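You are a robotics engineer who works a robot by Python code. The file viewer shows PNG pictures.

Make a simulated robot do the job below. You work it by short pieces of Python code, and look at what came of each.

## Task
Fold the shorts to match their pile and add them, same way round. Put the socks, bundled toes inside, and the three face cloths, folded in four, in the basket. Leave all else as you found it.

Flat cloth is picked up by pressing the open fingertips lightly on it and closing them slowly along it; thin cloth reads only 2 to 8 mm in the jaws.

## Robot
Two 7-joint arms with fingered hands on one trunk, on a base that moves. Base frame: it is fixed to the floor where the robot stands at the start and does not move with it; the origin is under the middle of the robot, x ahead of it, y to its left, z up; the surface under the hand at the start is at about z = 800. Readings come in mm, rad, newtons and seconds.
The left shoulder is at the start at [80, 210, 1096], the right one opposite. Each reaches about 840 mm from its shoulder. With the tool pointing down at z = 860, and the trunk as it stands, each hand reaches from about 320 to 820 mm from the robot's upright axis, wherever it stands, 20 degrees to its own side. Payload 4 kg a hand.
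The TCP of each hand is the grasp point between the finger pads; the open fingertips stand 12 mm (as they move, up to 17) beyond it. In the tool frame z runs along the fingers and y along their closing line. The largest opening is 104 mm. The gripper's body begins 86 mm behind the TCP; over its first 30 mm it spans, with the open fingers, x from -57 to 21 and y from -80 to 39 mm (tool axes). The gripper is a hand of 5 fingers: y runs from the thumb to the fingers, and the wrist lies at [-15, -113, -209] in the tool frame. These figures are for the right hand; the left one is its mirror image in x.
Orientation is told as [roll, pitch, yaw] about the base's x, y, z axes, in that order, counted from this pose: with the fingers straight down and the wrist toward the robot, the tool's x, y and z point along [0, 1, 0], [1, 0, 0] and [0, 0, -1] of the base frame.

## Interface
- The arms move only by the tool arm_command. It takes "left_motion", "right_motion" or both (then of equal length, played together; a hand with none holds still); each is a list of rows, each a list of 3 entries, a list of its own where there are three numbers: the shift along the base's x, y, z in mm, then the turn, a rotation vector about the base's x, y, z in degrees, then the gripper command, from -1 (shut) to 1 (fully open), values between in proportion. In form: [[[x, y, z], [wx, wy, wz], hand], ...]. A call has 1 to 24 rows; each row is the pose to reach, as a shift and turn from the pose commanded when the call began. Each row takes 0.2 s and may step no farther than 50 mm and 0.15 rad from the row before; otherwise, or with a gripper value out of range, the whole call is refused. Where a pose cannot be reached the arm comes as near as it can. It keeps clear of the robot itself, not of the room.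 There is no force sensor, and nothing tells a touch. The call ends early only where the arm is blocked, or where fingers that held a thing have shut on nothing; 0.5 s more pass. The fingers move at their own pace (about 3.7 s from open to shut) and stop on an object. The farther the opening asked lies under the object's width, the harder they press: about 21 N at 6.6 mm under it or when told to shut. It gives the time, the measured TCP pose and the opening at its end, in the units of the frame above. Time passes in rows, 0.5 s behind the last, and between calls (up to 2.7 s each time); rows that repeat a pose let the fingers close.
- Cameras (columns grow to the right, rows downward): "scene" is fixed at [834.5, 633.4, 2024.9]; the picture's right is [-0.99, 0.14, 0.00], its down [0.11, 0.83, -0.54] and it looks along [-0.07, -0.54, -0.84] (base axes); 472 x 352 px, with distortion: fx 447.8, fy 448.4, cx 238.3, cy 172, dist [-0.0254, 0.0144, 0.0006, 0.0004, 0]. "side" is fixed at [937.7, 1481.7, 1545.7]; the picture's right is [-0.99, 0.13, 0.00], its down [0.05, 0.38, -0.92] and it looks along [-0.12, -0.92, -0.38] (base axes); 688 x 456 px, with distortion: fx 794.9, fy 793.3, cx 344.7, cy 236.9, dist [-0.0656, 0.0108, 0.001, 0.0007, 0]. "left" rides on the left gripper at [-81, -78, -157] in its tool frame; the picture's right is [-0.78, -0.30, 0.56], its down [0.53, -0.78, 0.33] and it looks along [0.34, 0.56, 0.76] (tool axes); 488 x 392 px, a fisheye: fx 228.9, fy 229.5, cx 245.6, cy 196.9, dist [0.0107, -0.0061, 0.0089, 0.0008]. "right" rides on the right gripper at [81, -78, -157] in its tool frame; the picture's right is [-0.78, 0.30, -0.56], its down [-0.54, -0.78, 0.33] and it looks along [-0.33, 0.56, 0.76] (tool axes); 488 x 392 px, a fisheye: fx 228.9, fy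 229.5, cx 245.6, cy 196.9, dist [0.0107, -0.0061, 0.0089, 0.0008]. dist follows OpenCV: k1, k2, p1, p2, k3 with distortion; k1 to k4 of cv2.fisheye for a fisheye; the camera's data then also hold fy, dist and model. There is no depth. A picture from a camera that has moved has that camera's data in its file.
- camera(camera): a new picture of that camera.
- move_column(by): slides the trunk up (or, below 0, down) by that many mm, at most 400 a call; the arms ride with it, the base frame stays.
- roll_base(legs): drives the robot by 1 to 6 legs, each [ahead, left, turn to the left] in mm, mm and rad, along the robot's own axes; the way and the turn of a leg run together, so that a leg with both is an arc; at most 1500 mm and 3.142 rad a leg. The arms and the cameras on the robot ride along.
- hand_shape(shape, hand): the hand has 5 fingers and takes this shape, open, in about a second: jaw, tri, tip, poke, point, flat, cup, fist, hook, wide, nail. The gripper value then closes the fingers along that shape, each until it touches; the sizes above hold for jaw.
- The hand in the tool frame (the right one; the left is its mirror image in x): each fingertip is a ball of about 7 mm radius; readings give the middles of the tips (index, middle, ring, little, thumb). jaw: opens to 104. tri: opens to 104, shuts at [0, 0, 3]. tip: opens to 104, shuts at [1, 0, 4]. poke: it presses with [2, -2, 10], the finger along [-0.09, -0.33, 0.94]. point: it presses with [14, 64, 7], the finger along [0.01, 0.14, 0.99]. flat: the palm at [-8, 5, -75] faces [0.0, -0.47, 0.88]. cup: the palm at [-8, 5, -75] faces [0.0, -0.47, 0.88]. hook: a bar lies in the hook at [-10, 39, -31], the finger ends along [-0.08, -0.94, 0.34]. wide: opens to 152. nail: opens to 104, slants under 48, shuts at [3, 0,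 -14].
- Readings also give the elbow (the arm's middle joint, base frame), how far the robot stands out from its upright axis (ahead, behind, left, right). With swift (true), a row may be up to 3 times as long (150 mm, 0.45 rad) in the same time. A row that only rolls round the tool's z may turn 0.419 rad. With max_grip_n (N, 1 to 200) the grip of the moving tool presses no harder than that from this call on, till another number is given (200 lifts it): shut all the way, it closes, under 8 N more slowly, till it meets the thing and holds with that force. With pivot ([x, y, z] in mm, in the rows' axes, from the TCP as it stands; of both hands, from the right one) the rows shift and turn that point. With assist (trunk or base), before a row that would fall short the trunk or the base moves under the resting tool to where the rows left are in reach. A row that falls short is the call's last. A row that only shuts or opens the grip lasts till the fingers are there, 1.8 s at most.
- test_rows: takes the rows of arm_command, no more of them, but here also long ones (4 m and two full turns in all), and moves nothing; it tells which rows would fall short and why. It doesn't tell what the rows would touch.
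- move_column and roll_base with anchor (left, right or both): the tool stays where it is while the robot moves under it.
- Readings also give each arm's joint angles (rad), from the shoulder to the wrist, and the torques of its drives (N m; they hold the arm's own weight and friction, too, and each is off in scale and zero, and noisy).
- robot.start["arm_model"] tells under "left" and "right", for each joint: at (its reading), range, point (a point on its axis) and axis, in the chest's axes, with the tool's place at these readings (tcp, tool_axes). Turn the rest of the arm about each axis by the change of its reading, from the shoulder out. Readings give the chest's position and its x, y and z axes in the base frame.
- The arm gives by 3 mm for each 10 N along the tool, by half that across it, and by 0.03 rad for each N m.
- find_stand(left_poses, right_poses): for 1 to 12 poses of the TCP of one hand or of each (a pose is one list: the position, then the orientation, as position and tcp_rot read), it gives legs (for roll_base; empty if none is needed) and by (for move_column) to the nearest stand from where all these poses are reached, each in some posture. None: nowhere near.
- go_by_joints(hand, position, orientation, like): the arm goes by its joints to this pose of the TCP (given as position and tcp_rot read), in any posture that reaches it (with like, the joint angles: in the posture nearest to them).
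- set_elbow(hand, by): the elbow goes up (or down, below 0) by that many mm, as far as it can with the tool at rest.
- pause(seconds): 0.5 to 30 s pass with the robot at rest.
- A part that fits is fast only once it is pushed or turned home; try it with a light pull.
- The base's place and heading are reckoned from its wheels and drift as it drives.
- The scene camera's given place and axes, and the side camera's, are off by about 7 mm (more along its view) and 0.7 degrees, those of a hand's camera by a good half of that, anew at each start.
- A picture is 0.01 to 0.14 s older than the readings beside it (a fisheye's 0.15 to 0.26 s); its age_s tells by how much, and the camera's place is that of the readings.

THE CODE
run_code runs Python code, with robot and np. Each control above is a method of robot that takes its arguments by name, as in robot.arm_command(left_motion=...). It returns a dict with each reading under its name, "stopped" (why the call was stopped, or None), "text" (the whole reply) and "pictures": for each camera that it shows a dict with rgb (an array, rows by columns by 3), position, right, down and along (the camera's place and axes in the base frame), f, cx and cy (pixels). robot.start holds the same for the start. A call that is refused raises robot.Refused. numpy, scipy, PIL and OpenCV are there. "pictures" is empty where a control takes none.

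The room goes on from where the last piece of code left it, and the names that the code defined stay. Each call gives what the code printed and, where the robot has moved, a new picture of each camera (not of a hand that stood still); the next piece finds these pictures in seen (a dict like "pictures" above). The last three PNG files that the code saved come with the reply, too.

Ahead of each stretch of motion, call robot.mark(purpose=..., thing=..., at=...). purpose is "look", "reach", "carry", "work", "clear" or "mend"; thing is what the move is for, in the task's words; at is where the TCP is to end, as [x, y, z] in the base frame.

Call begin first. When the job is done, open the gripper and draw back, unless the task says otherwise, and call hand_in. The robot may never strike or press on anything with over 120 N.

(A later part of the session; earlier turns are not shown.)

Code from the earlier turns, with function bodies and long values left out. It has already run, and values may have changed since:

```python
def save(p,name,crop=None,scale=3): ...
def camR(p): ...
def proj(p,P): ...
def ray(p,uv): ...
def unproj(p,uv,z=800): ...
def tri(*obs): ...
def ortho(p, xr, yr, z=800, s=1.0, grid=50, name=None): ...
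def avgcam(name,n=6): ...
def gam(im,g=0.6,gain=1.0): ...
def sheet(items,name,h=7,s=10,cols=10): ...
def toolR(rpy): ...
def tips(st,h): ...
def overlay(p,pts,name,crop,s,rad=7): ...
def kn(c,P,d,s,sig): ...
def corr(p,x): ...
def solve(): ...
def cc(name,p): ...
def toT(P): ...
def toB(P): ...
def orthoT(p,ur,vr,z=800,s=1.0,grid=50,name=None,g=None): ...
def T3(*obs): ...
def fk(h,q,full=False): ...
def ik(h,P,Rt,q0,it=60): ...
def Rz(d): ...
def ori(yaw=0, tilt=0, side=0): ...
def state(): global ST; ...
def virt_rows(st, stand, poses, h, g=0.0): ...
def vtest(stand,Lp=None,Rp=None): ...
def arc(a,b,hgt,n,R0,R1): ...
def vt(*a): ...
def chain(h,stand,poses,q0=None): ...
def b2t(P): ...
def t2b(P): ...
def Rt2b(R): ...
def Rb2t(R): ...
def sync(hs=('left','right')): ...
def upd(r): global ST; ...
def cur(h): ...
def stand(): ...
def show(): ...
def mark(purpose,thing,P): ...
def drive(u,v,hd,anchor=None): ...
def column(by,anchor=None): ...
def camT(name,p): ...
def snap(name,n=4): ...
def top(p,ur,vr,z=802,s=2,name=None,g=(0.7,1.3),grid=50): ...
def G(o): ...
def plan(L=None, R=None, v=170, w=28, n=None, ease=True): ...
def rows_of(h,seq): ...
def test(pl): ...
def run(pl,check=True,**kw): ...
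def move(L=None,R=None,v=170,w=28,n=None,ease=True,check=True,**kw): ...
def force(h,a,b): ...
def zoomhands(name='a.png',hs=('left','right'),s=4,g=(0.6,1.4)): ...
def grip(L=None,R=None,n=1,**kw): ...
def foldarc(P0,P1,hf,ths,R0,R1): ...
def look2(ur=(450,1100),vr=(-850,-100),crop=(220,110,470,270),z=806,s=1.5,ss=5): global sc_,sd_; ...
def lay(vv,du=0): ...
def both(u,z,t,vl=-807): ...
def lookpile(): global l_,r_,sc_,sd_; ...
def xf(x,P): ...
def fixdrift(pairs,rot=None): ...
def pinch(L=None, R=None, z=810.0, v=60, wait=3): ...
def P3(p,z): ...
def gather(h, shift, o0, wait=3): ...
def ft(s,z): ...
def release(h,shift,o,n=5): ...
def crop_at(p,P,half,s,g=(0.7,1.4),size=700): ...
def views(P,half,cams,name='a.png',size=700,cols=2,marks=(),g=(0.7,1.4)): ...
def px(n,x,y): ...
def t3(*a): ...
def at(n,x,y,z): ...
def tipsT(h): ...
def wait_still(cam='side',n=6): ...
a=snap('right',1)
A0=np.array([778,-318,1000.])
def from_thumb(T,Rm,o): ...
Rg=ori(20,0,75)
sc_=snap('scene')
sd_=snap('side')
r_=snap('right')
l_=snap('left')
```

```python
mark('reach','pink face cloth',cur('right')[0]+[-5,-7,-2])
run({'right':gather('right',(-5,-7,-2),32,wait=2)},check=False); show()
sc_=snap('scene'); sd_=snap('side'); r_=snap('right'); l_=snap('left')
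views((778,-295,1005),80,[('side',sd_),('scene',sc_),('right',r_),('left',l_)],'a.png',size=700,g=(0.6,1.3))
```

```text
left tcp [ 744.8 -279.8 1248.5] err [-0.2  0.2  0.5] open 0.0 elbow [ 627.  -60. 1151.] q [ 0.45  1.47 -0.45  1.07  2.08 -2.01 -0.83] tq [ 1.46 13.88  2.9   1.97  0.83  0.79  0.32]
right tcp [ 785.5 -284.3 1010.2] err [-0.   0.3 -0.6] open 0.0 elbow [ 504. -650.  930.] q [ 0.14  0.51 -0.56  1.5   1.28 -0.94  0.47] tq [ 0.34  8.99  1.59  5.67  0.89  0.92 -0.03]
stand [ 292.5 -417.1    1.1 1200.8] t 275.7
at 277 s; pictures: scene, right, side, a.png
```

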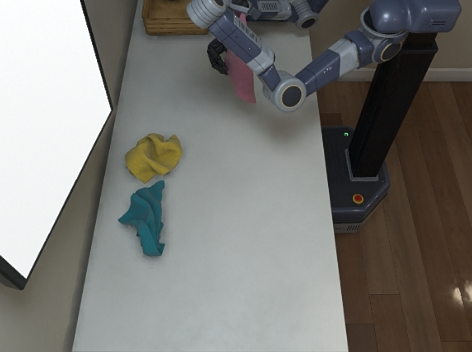

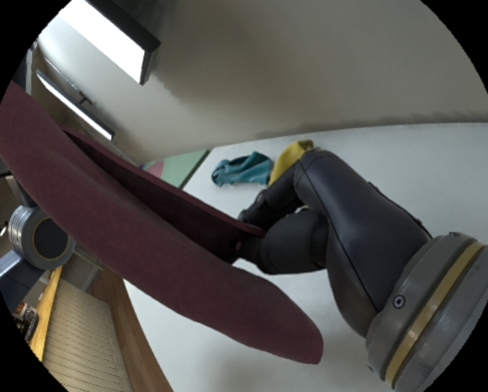

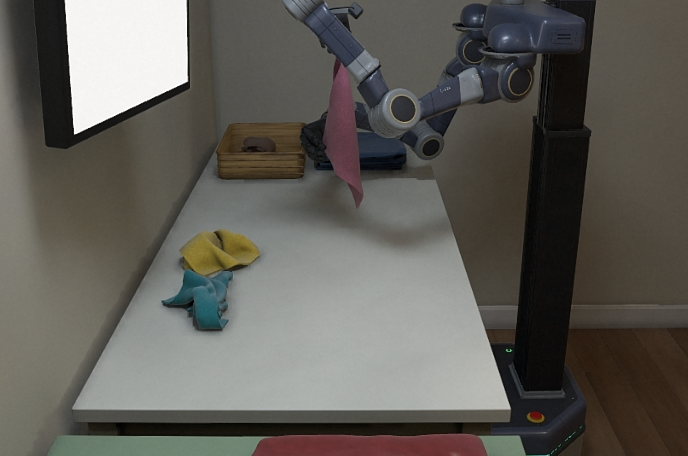

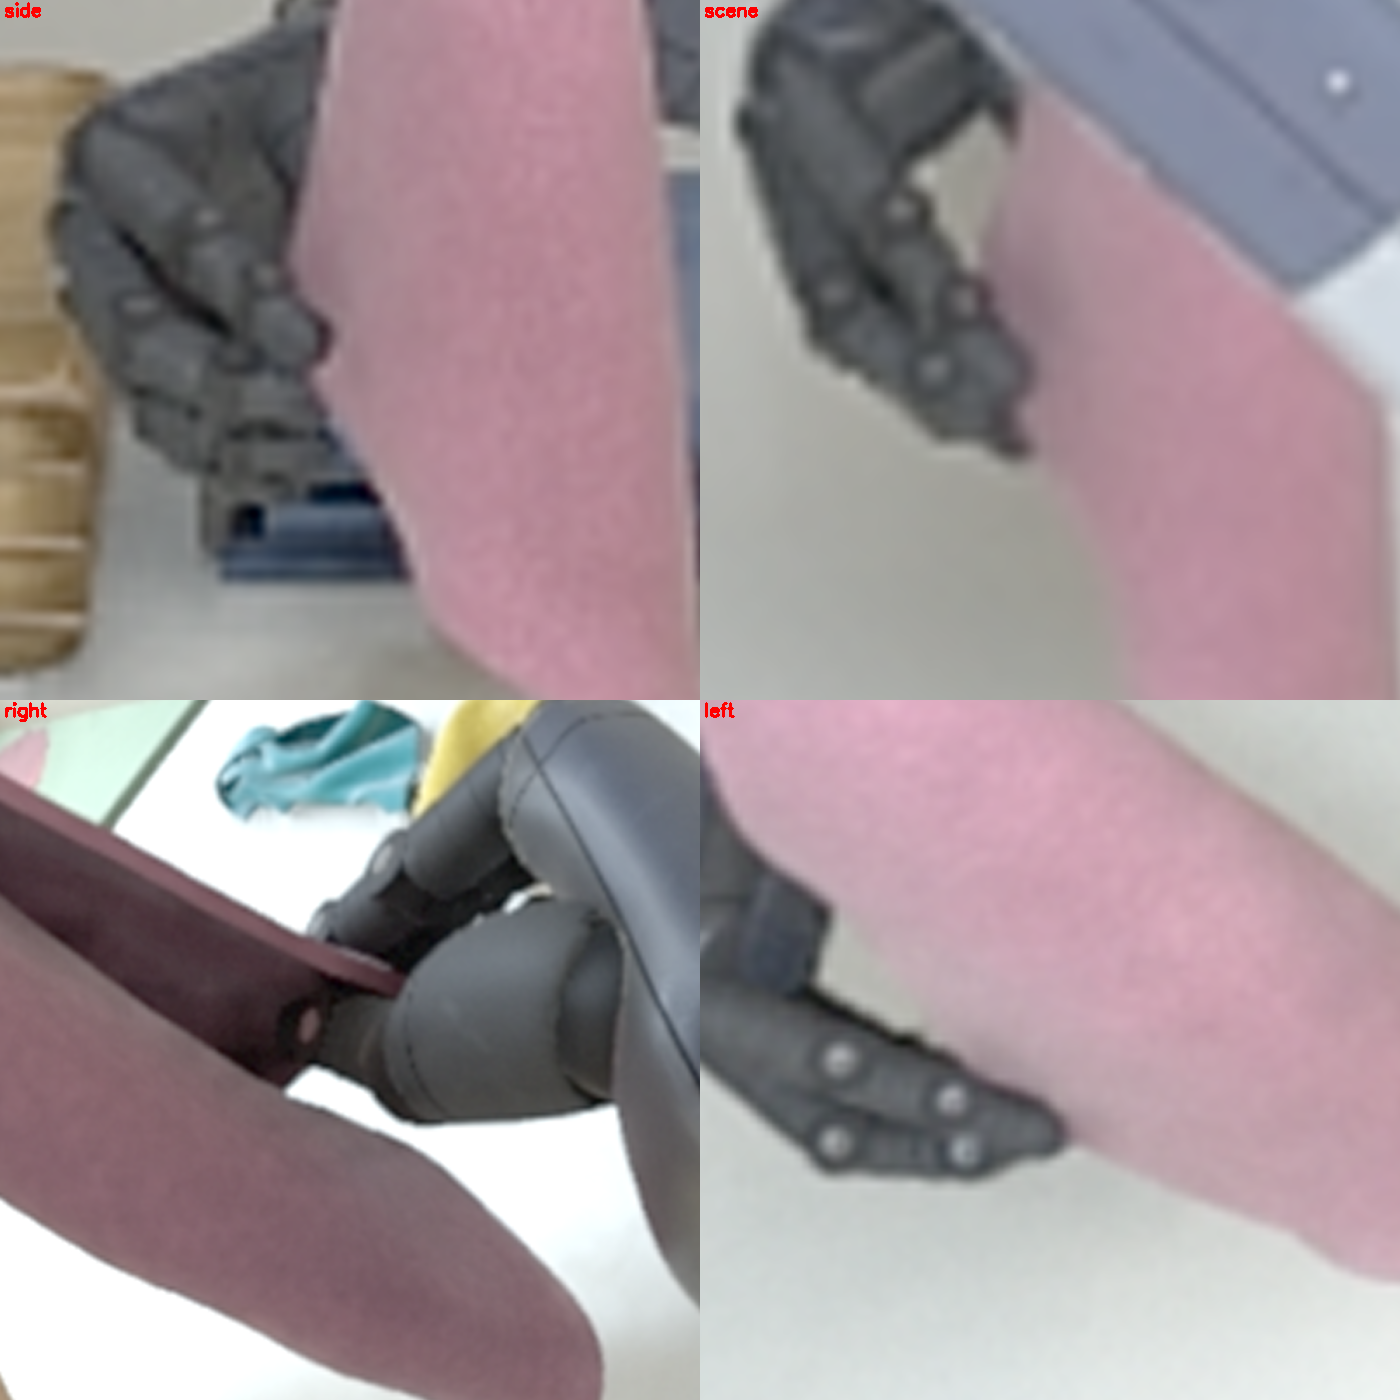

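```python
PL0,_=cur('left'); PR0,_=cur('right')
Lw=[];Rw=[]
d0=PR0-PL0
for f in (0.25,0.5,0.75,1.0):
    ang=np.radians(90*f)
    d=np.array([d0[0]*(1-f)+12*np.sin(np.pi*f),-np.sin(ang)*238,-np.cos(ang)*238]); d*=(236+3*f)/np.linalg.norm(d)
    PL=PL0+(np.array([715,-280,1115.])-PL0)*f+np.array([0,0,22*np.sin(np.pi*f)])
    Lw.append((PL,ori(-108+98*f,28-8*f,-12*f))); Rw.append((PL+d,ori(20-10*f,20*f,75-63*f)))
print([(a[0].round(),b[0].round()) for a,b in zip(Lw,Rw)])
pl=plan(L=Lw,R=Rw,v=150,w=26); print(len(pl['left']),[round(np.linalg.norm(a[0]-b[0])) for a,b in zip(pl['left'],pl['right'])])
mark('work','pink face cloth',Rw[-1][0])
run(pl); show()
sc_=snap('scene'); sd_=snap('side'); r_=snap('right'); l_=snap('left')
views((715,-400,990),230,[('side',sd_),('scene',sc_),('right',r_),('left',l_)],'a.png',size=800,g=(0.7,1.3))
```

```text
[(array([ 737., -280., 1230.]), array([ 776., -369., 1014.])), (array([ 730., -280., 1204.]), array([ 762., -446., 1037.])), (array([ 722., -280., 1164.]), array([ 741., -499., 1073.])), (array([ 715., -280., 1115.]), array([ 715., -519., 1115.]))]
20 [239, 238, 237, 236, 237, 237, 237, 237, 237, 238, 238, 238, 239, 239, 238, 237, 238, 238, 239, 239]
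left tcp [ 714.9 -281.  1115.3] err [-0.1 -1.   0.3] open 0.0 elbow [ 502.   37. 1080.] q [ 0.98  1.2  -0.98  2.35  0.96 -1.5   0.9 ] tq [ 1.35  8.88  3.23 -1.06 -0.82  0.63  0.2 ]
right tcp [ 715.2 -518.8 1114.3] err [ 0.2  0.2 -0.7] open 0.0 elbow [ 562. -748. 1000.] q [ 0.56  0.9  -0.64  2.38  0.67 -1.88  0.69] tq [ 1.18  7.62  2.12  0.1  -0.48  1.16  0.02]
stand [ 292.5 -417.1    1.1 1200.3] t 281.4
at 282 s; pictures: scene, right, left, side, a.png
```

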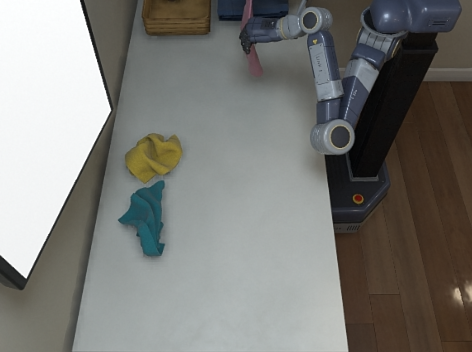

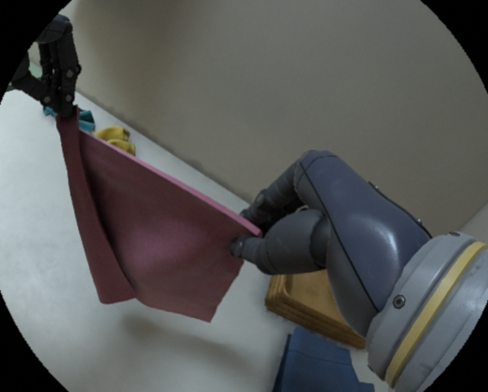

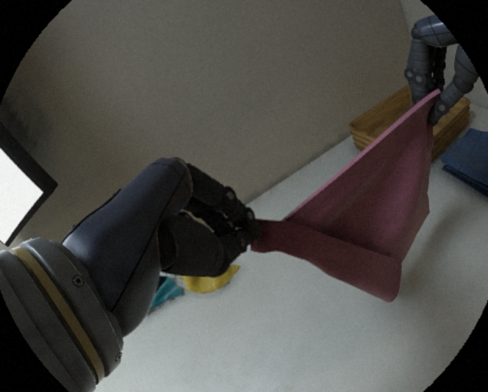

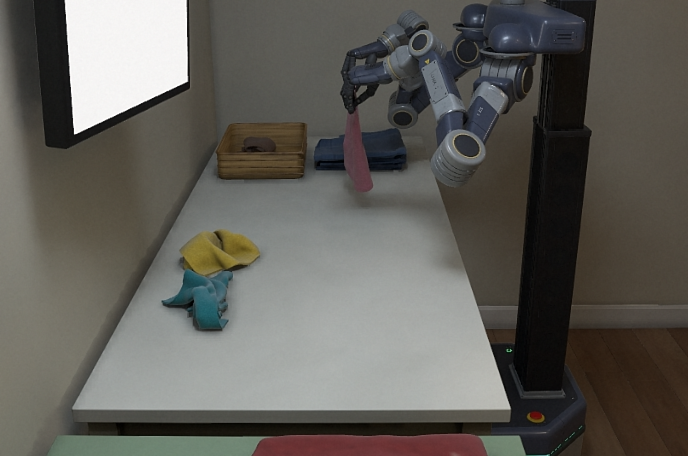

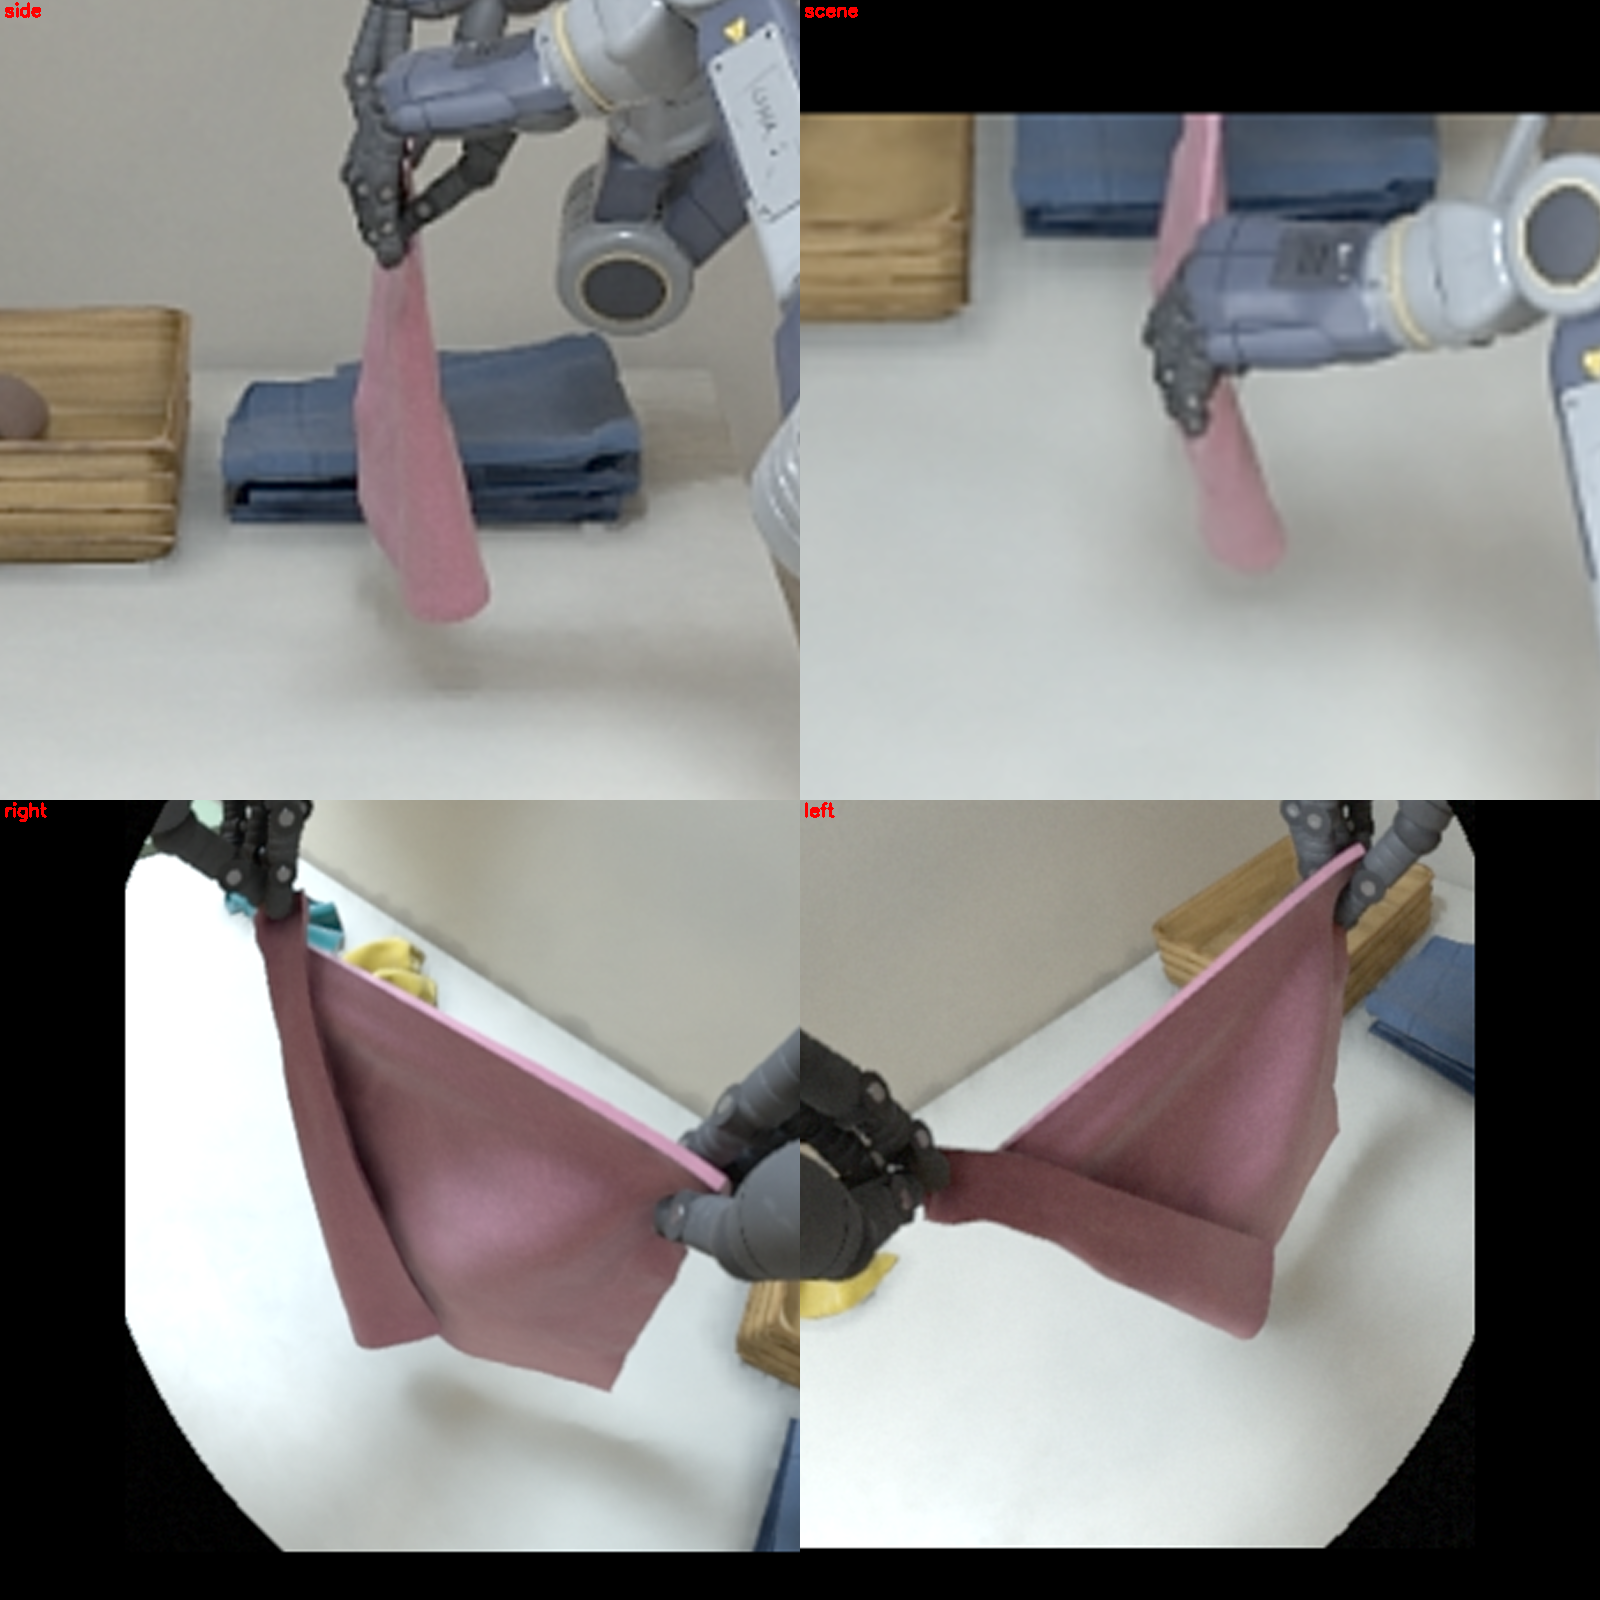

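```python
sc_=snap('scene'); sd_=snap('side'); r_=snap('right',8); l_=snap('left',8)
views((715,-285,1100),55,[('side',sd_),('scene',sc_),('right',r_),('left',l_)],'a.png',size=800,g=(0.5,1.4),marks=tipsT('left'))
views((715,-400,990),200,[('right',r_),('left',l_)],'b.png',size=1000,g=(0.6,1.4))
```

```text
at 282 s; pictures: a.png, b.png
```

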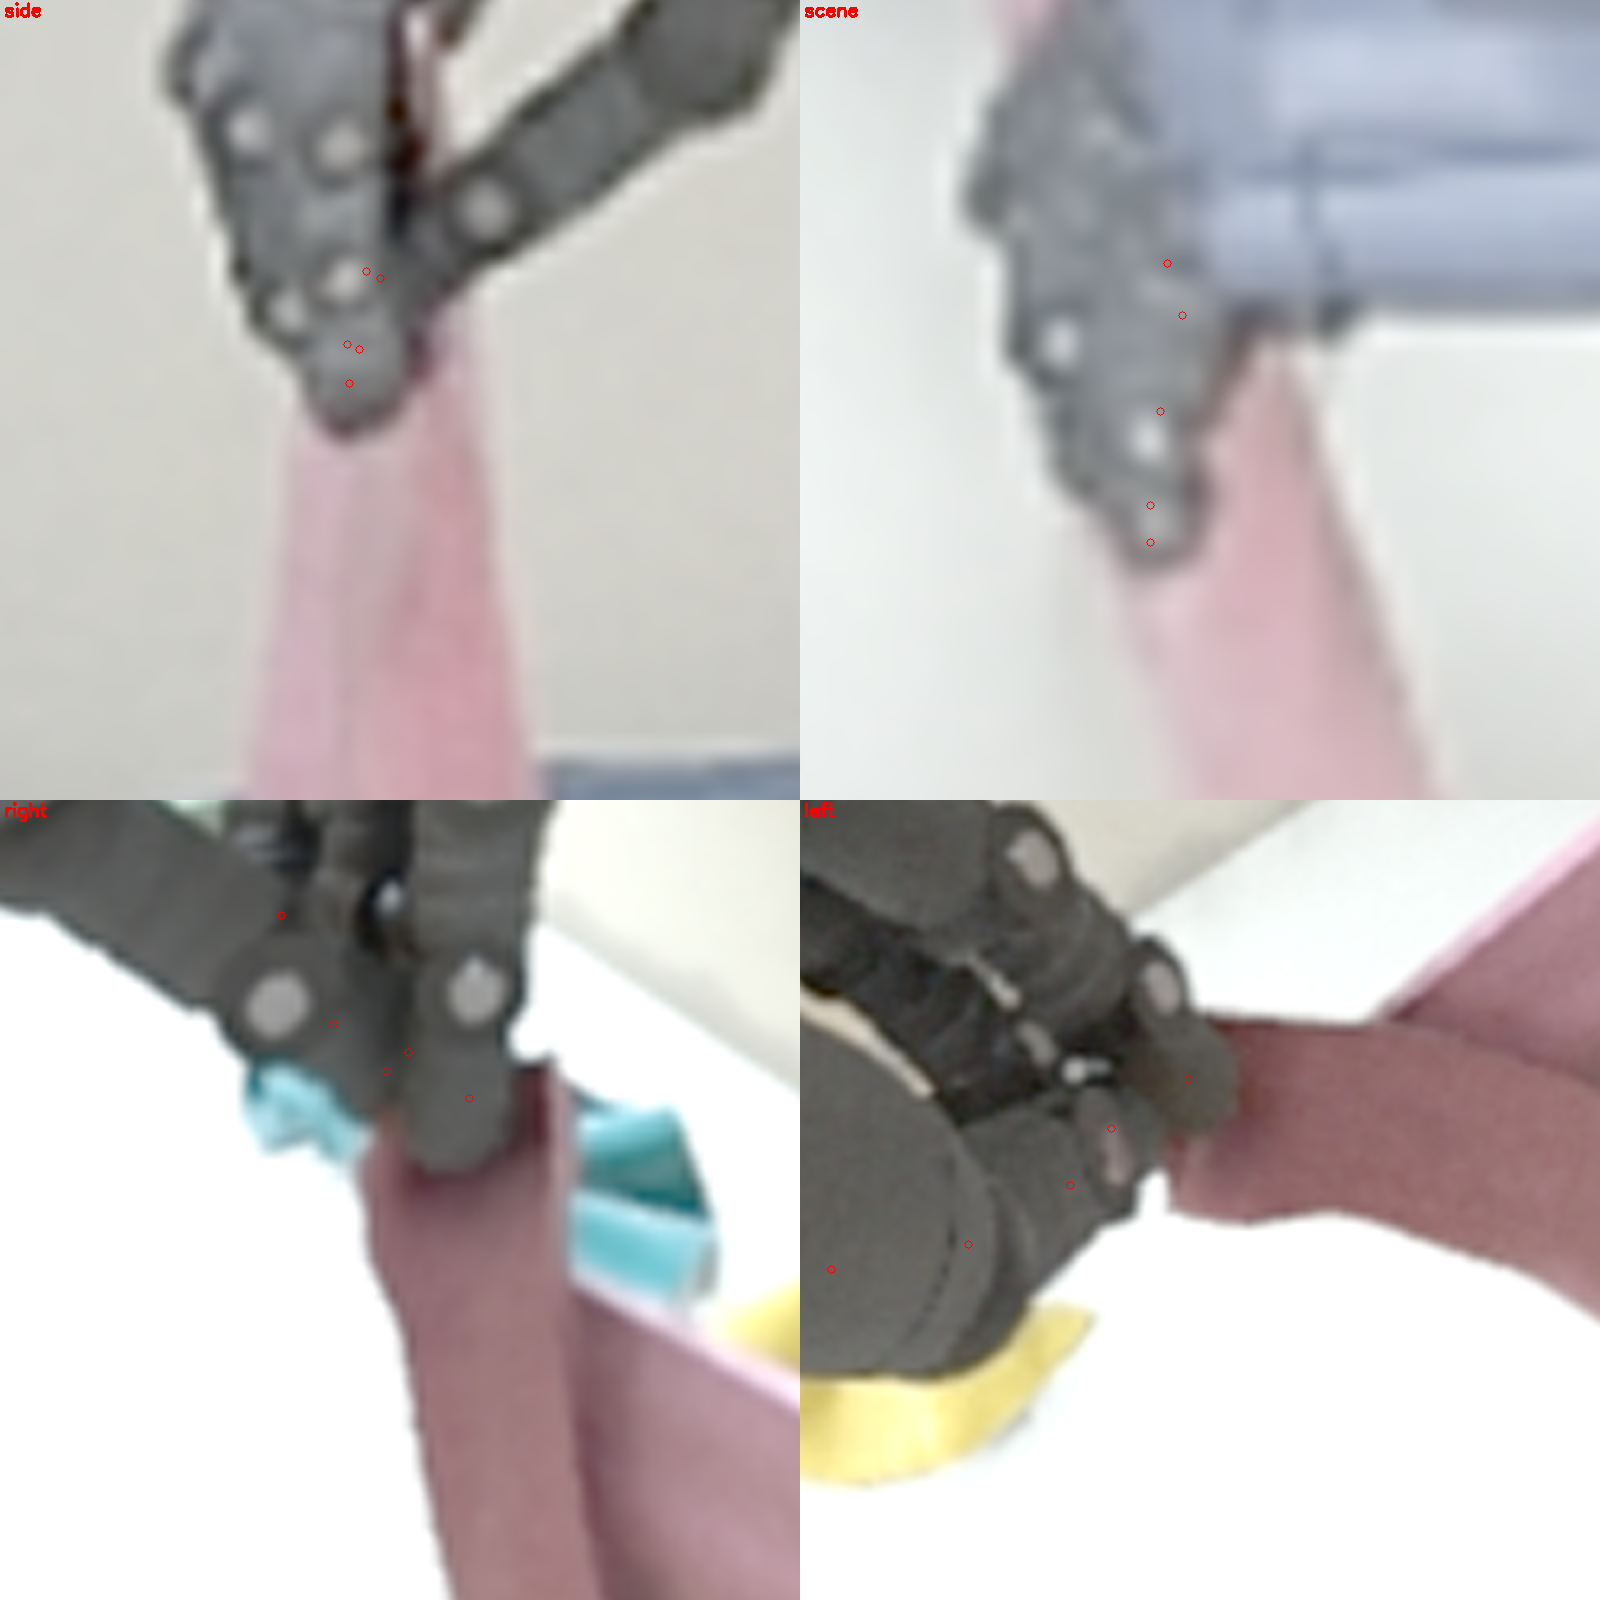

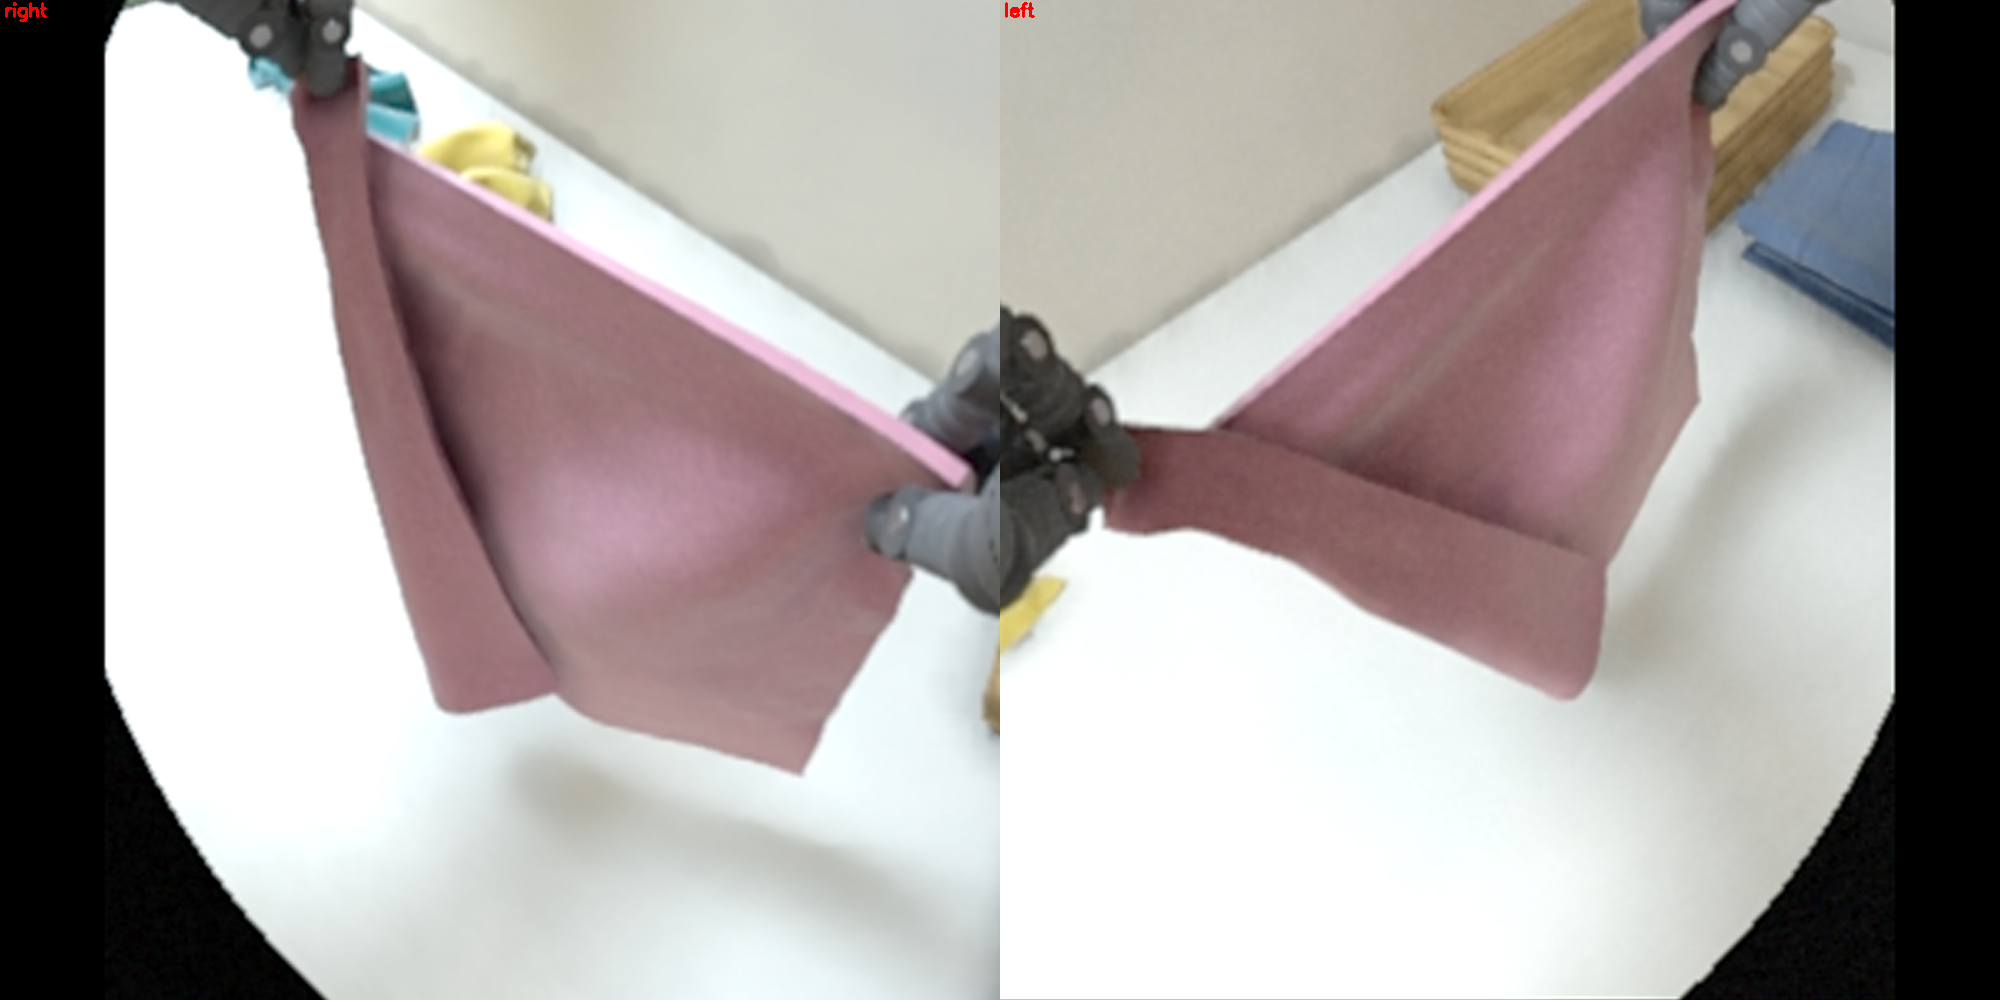

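```python
def pair(C,hd,sep=239):
    d=Rz(hd)@np.array([0,sep/2,0]); C=np.array(C,float); return C+d,C-d
for C,hd,yaw,tilt in [((715,-400,1100),20,-160,0),((715,-400,1100),20,-180,-10),((715,-400,1100),30,-180,-20),((715,-400,1100),30,-200,-25),((700,-400,1100),40,-160,0),((700,-400,1100),40,-190,-20)]:
    Lw=[];Rw=[]
    for f in (.25,.5,.75,1):
        a,b=pair(np.array([715,-400,1115.])*(1-f)+np.array(C)*f,hd*f)
        Lw.append((a,ori(-10+(yaw+10)*f,20+(tilt-20)*f,-12*(1-f)))); Rw.append((b,ori(10+hd*f,20,12)))
    pl=plan(L=Lw,R=Rw,v=150,w=35); print(C,hd,yaw,tilt,len(pl['left']),test(pl)[:260])
    c=chain('left',stand(),[(p,R) for p,R,g in pl['left']]); q,e,a,pts=c[-1]; print('   ',q.round(2),round(e,1),pts[3].round(),pts[5].round())
```

```text
(715, -400, 1100) 20 -160 0 23 every row is in reach
    [ 0.54  1.73 -1.37  1.38  2.35 -1.98 -1.73] 0.1 [ 607.  -30. 1244.] [ 786. -263. 1309.]
(715, -400, 1100) 20 -180 -10 26 every row is in reach
    [ 0.5   1.84 -1.42  1.48  2.26 -1.98 -2.01] 0.1 [ 606.  -43. 1279.] [ 750. -303. 1326.]
(715, -400, 1100) 30 -180 -20 26 every row is in reach
    [ 0.52  1.74 -1.22  1.69  2.1  -1.98 -1.81] 0.1 [ 610.  -36. 1246.] [ 690. -311. 1335.]
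(715, -400, 1100) 30 -200 -25 29 left hand would fall short: row 22, 23, 24 (row 22: the arm would meet the robot's body; short by 2.0 mm and 2.985 rad; another posture of the arm reaches the last pose; with assist the robot looks for a place from which the rows are in reach)
    [ 0.54  1.78 -1.22  1.78  2.05 -1.98 -2.13] 0.1 [ 605.  -32. 1257.] [ 664. -316. 1337.]
(700, -400, 1100) 40 -160 0 23 every row is in reach
    [ 0.53  1.59 -1.19  1.58  2.3  -1.98 -1.47] 0.1 [ 612.  -33. 1198.] [ 735. -284. 1309.]
(700, -400, 1100) 40 -190 -20 28 left hand would fall short: row 24 (row 24: the arm would meet the robot's body; short by 1.0 mm and 3.648 rad; another posture of the arm reaches the last pose; with assist the robot looks for a place from which the rows are in reach)
    [ 0.49  1.76 -1.2   1.79  2.15 -1.98 -1.85] 0.0 [ 615.  -44. 1249.] [ 655. -329. 1335.]
at 282 s; pictures: scene, side
```

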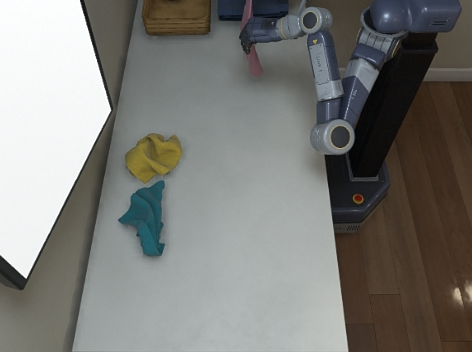

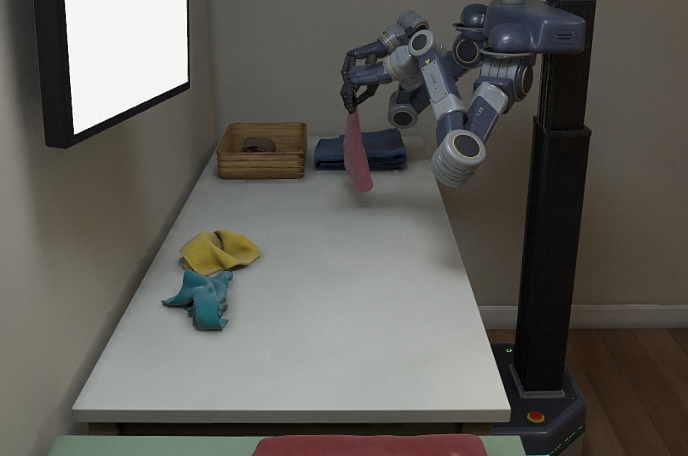

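```python
C,hd,yaw,tilt=(725,-400,1095),20,-180,-10
Lw=[];Rw=[]
for f in (.25,.5,.75,1):
    a,b=pair(np.array([715,-400,1115.])*(1-f)+np.array(C)*f,hd*f,239+2*f)
    Lw.append((a,ori(-10+(yaw+10)*f,20+(tilt-20)*f,-12*(1-f)))); Rw.append((b,ori(10+(hd-5)*f,20,12)))
pl=plan(L=Lw,R=Rw,v=150,w=40)
mark('mend','pink face cloth',Lw[-1][0])
run(pl); show()
sc_=snap('scene'); sd_=snap('side'); r_=snap('right'); l_=snap('left')
views((725,-400,980),230,[('side',sd_),('scene',sc_),('right',r_),('left',l_)],'a.png',size=800,g=(0.7,1.3))
```

```text
left tcp [ 683.  -287.  1094.6] err [-0.8 -0.2 -0.4] open 0.0 elbow [ 608.  -43. 1281.] q [ 0.5   1.85 -1.44  1.47  2.26 -1.96 -2.04] tq [ 1.55 10.95  4.16 -1.47  0.48 -0.46  0.28]
right tcp [ 766.5 -514.1 1094. ] err [ 0.3 -0.9 -1. ] open 0.0 elbow [ 536. -763.  988.] q [ 0.68  0.84 -0.67  2.12  0.9  -1.57  0.32] tq [-0.07  9.06  2.68  2.08 -0.02  1.16  0.12]
stand [ 292.5 -417.1    1.1 1200. ] t 287.9
at 289 s; pictures: scene, right, left, side, a.png
```

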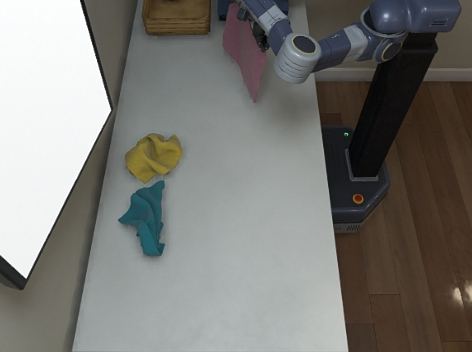

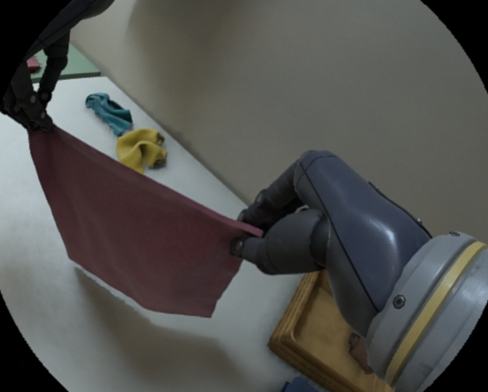

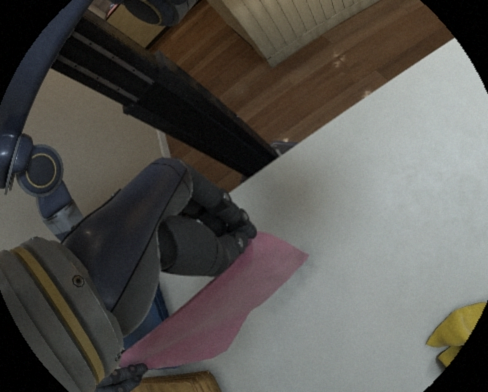

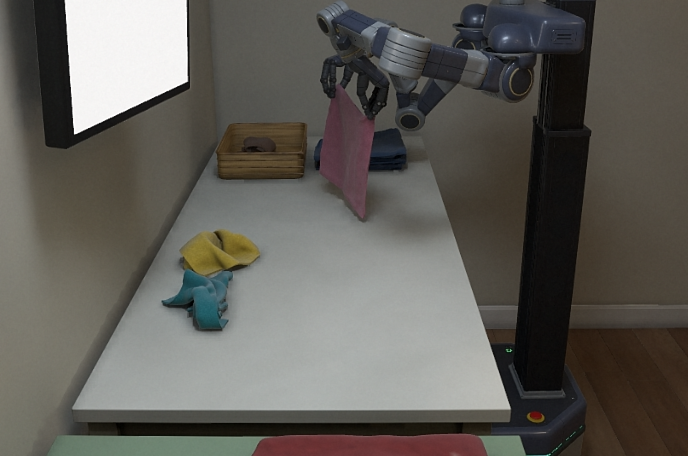

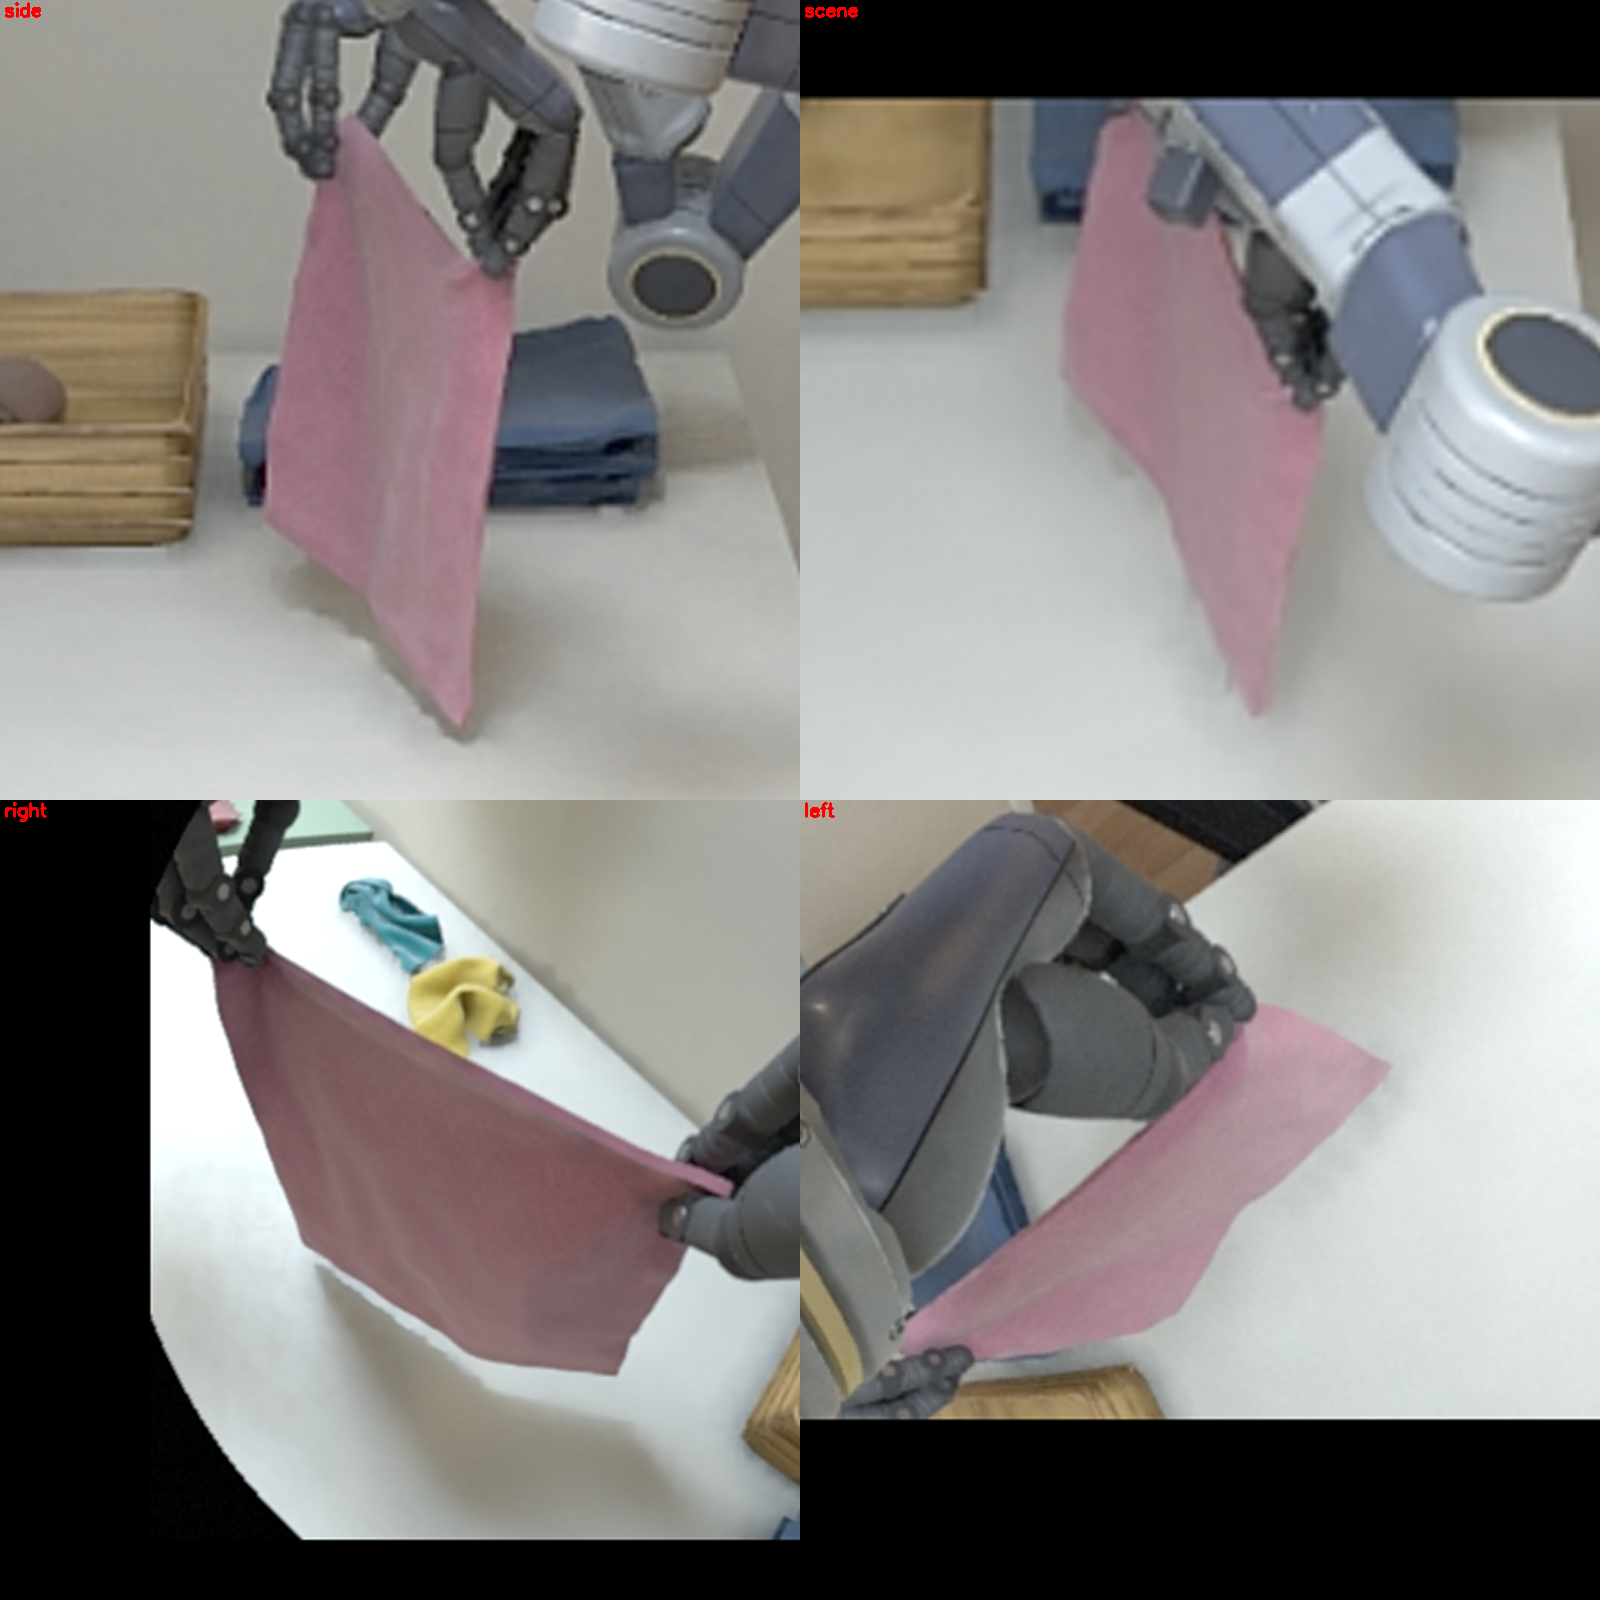

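```python
sc_=snap('scene'); sd_=snap('side'); r_=snap('right'); l_=snap('left')
views((725,-400,980),230,[('side',sd_),('scene',sc_),('right',r_),('left',l_)],'a.png',size=800,g=(0.7,1.3))
print('BL',t3(('side',465,729),('scene',1263,718),('right',303,1245),('left',1392,1065)))
print('BR',t3(('side',265,520),('scene',1060,372),('right',619,1375),('left',1180,1310)))
print('BM',t3(('side',370,598),('right',480,1358),('left',1237,1212)))
print('TR',t3(('side',352,114),('right',733,1190),('left',905,1325)))
```

```text
BL (array([ 688.1, -309. ,  815.2]), [2.1, 2.5, 1.9, 2.2])
BR (array([ 809.5, -553.9,  859. ]), [0.2, 2.7, 1.7, 4.0])
BM (array([ 744.7, -472.5,  835.7]), [1.5, 2.0, 0.5])
TR (array([ 750.2, -521.4, 1117.6]), [4.2, 6.7, 10.8])
at 289 s; pictures: a.png
```

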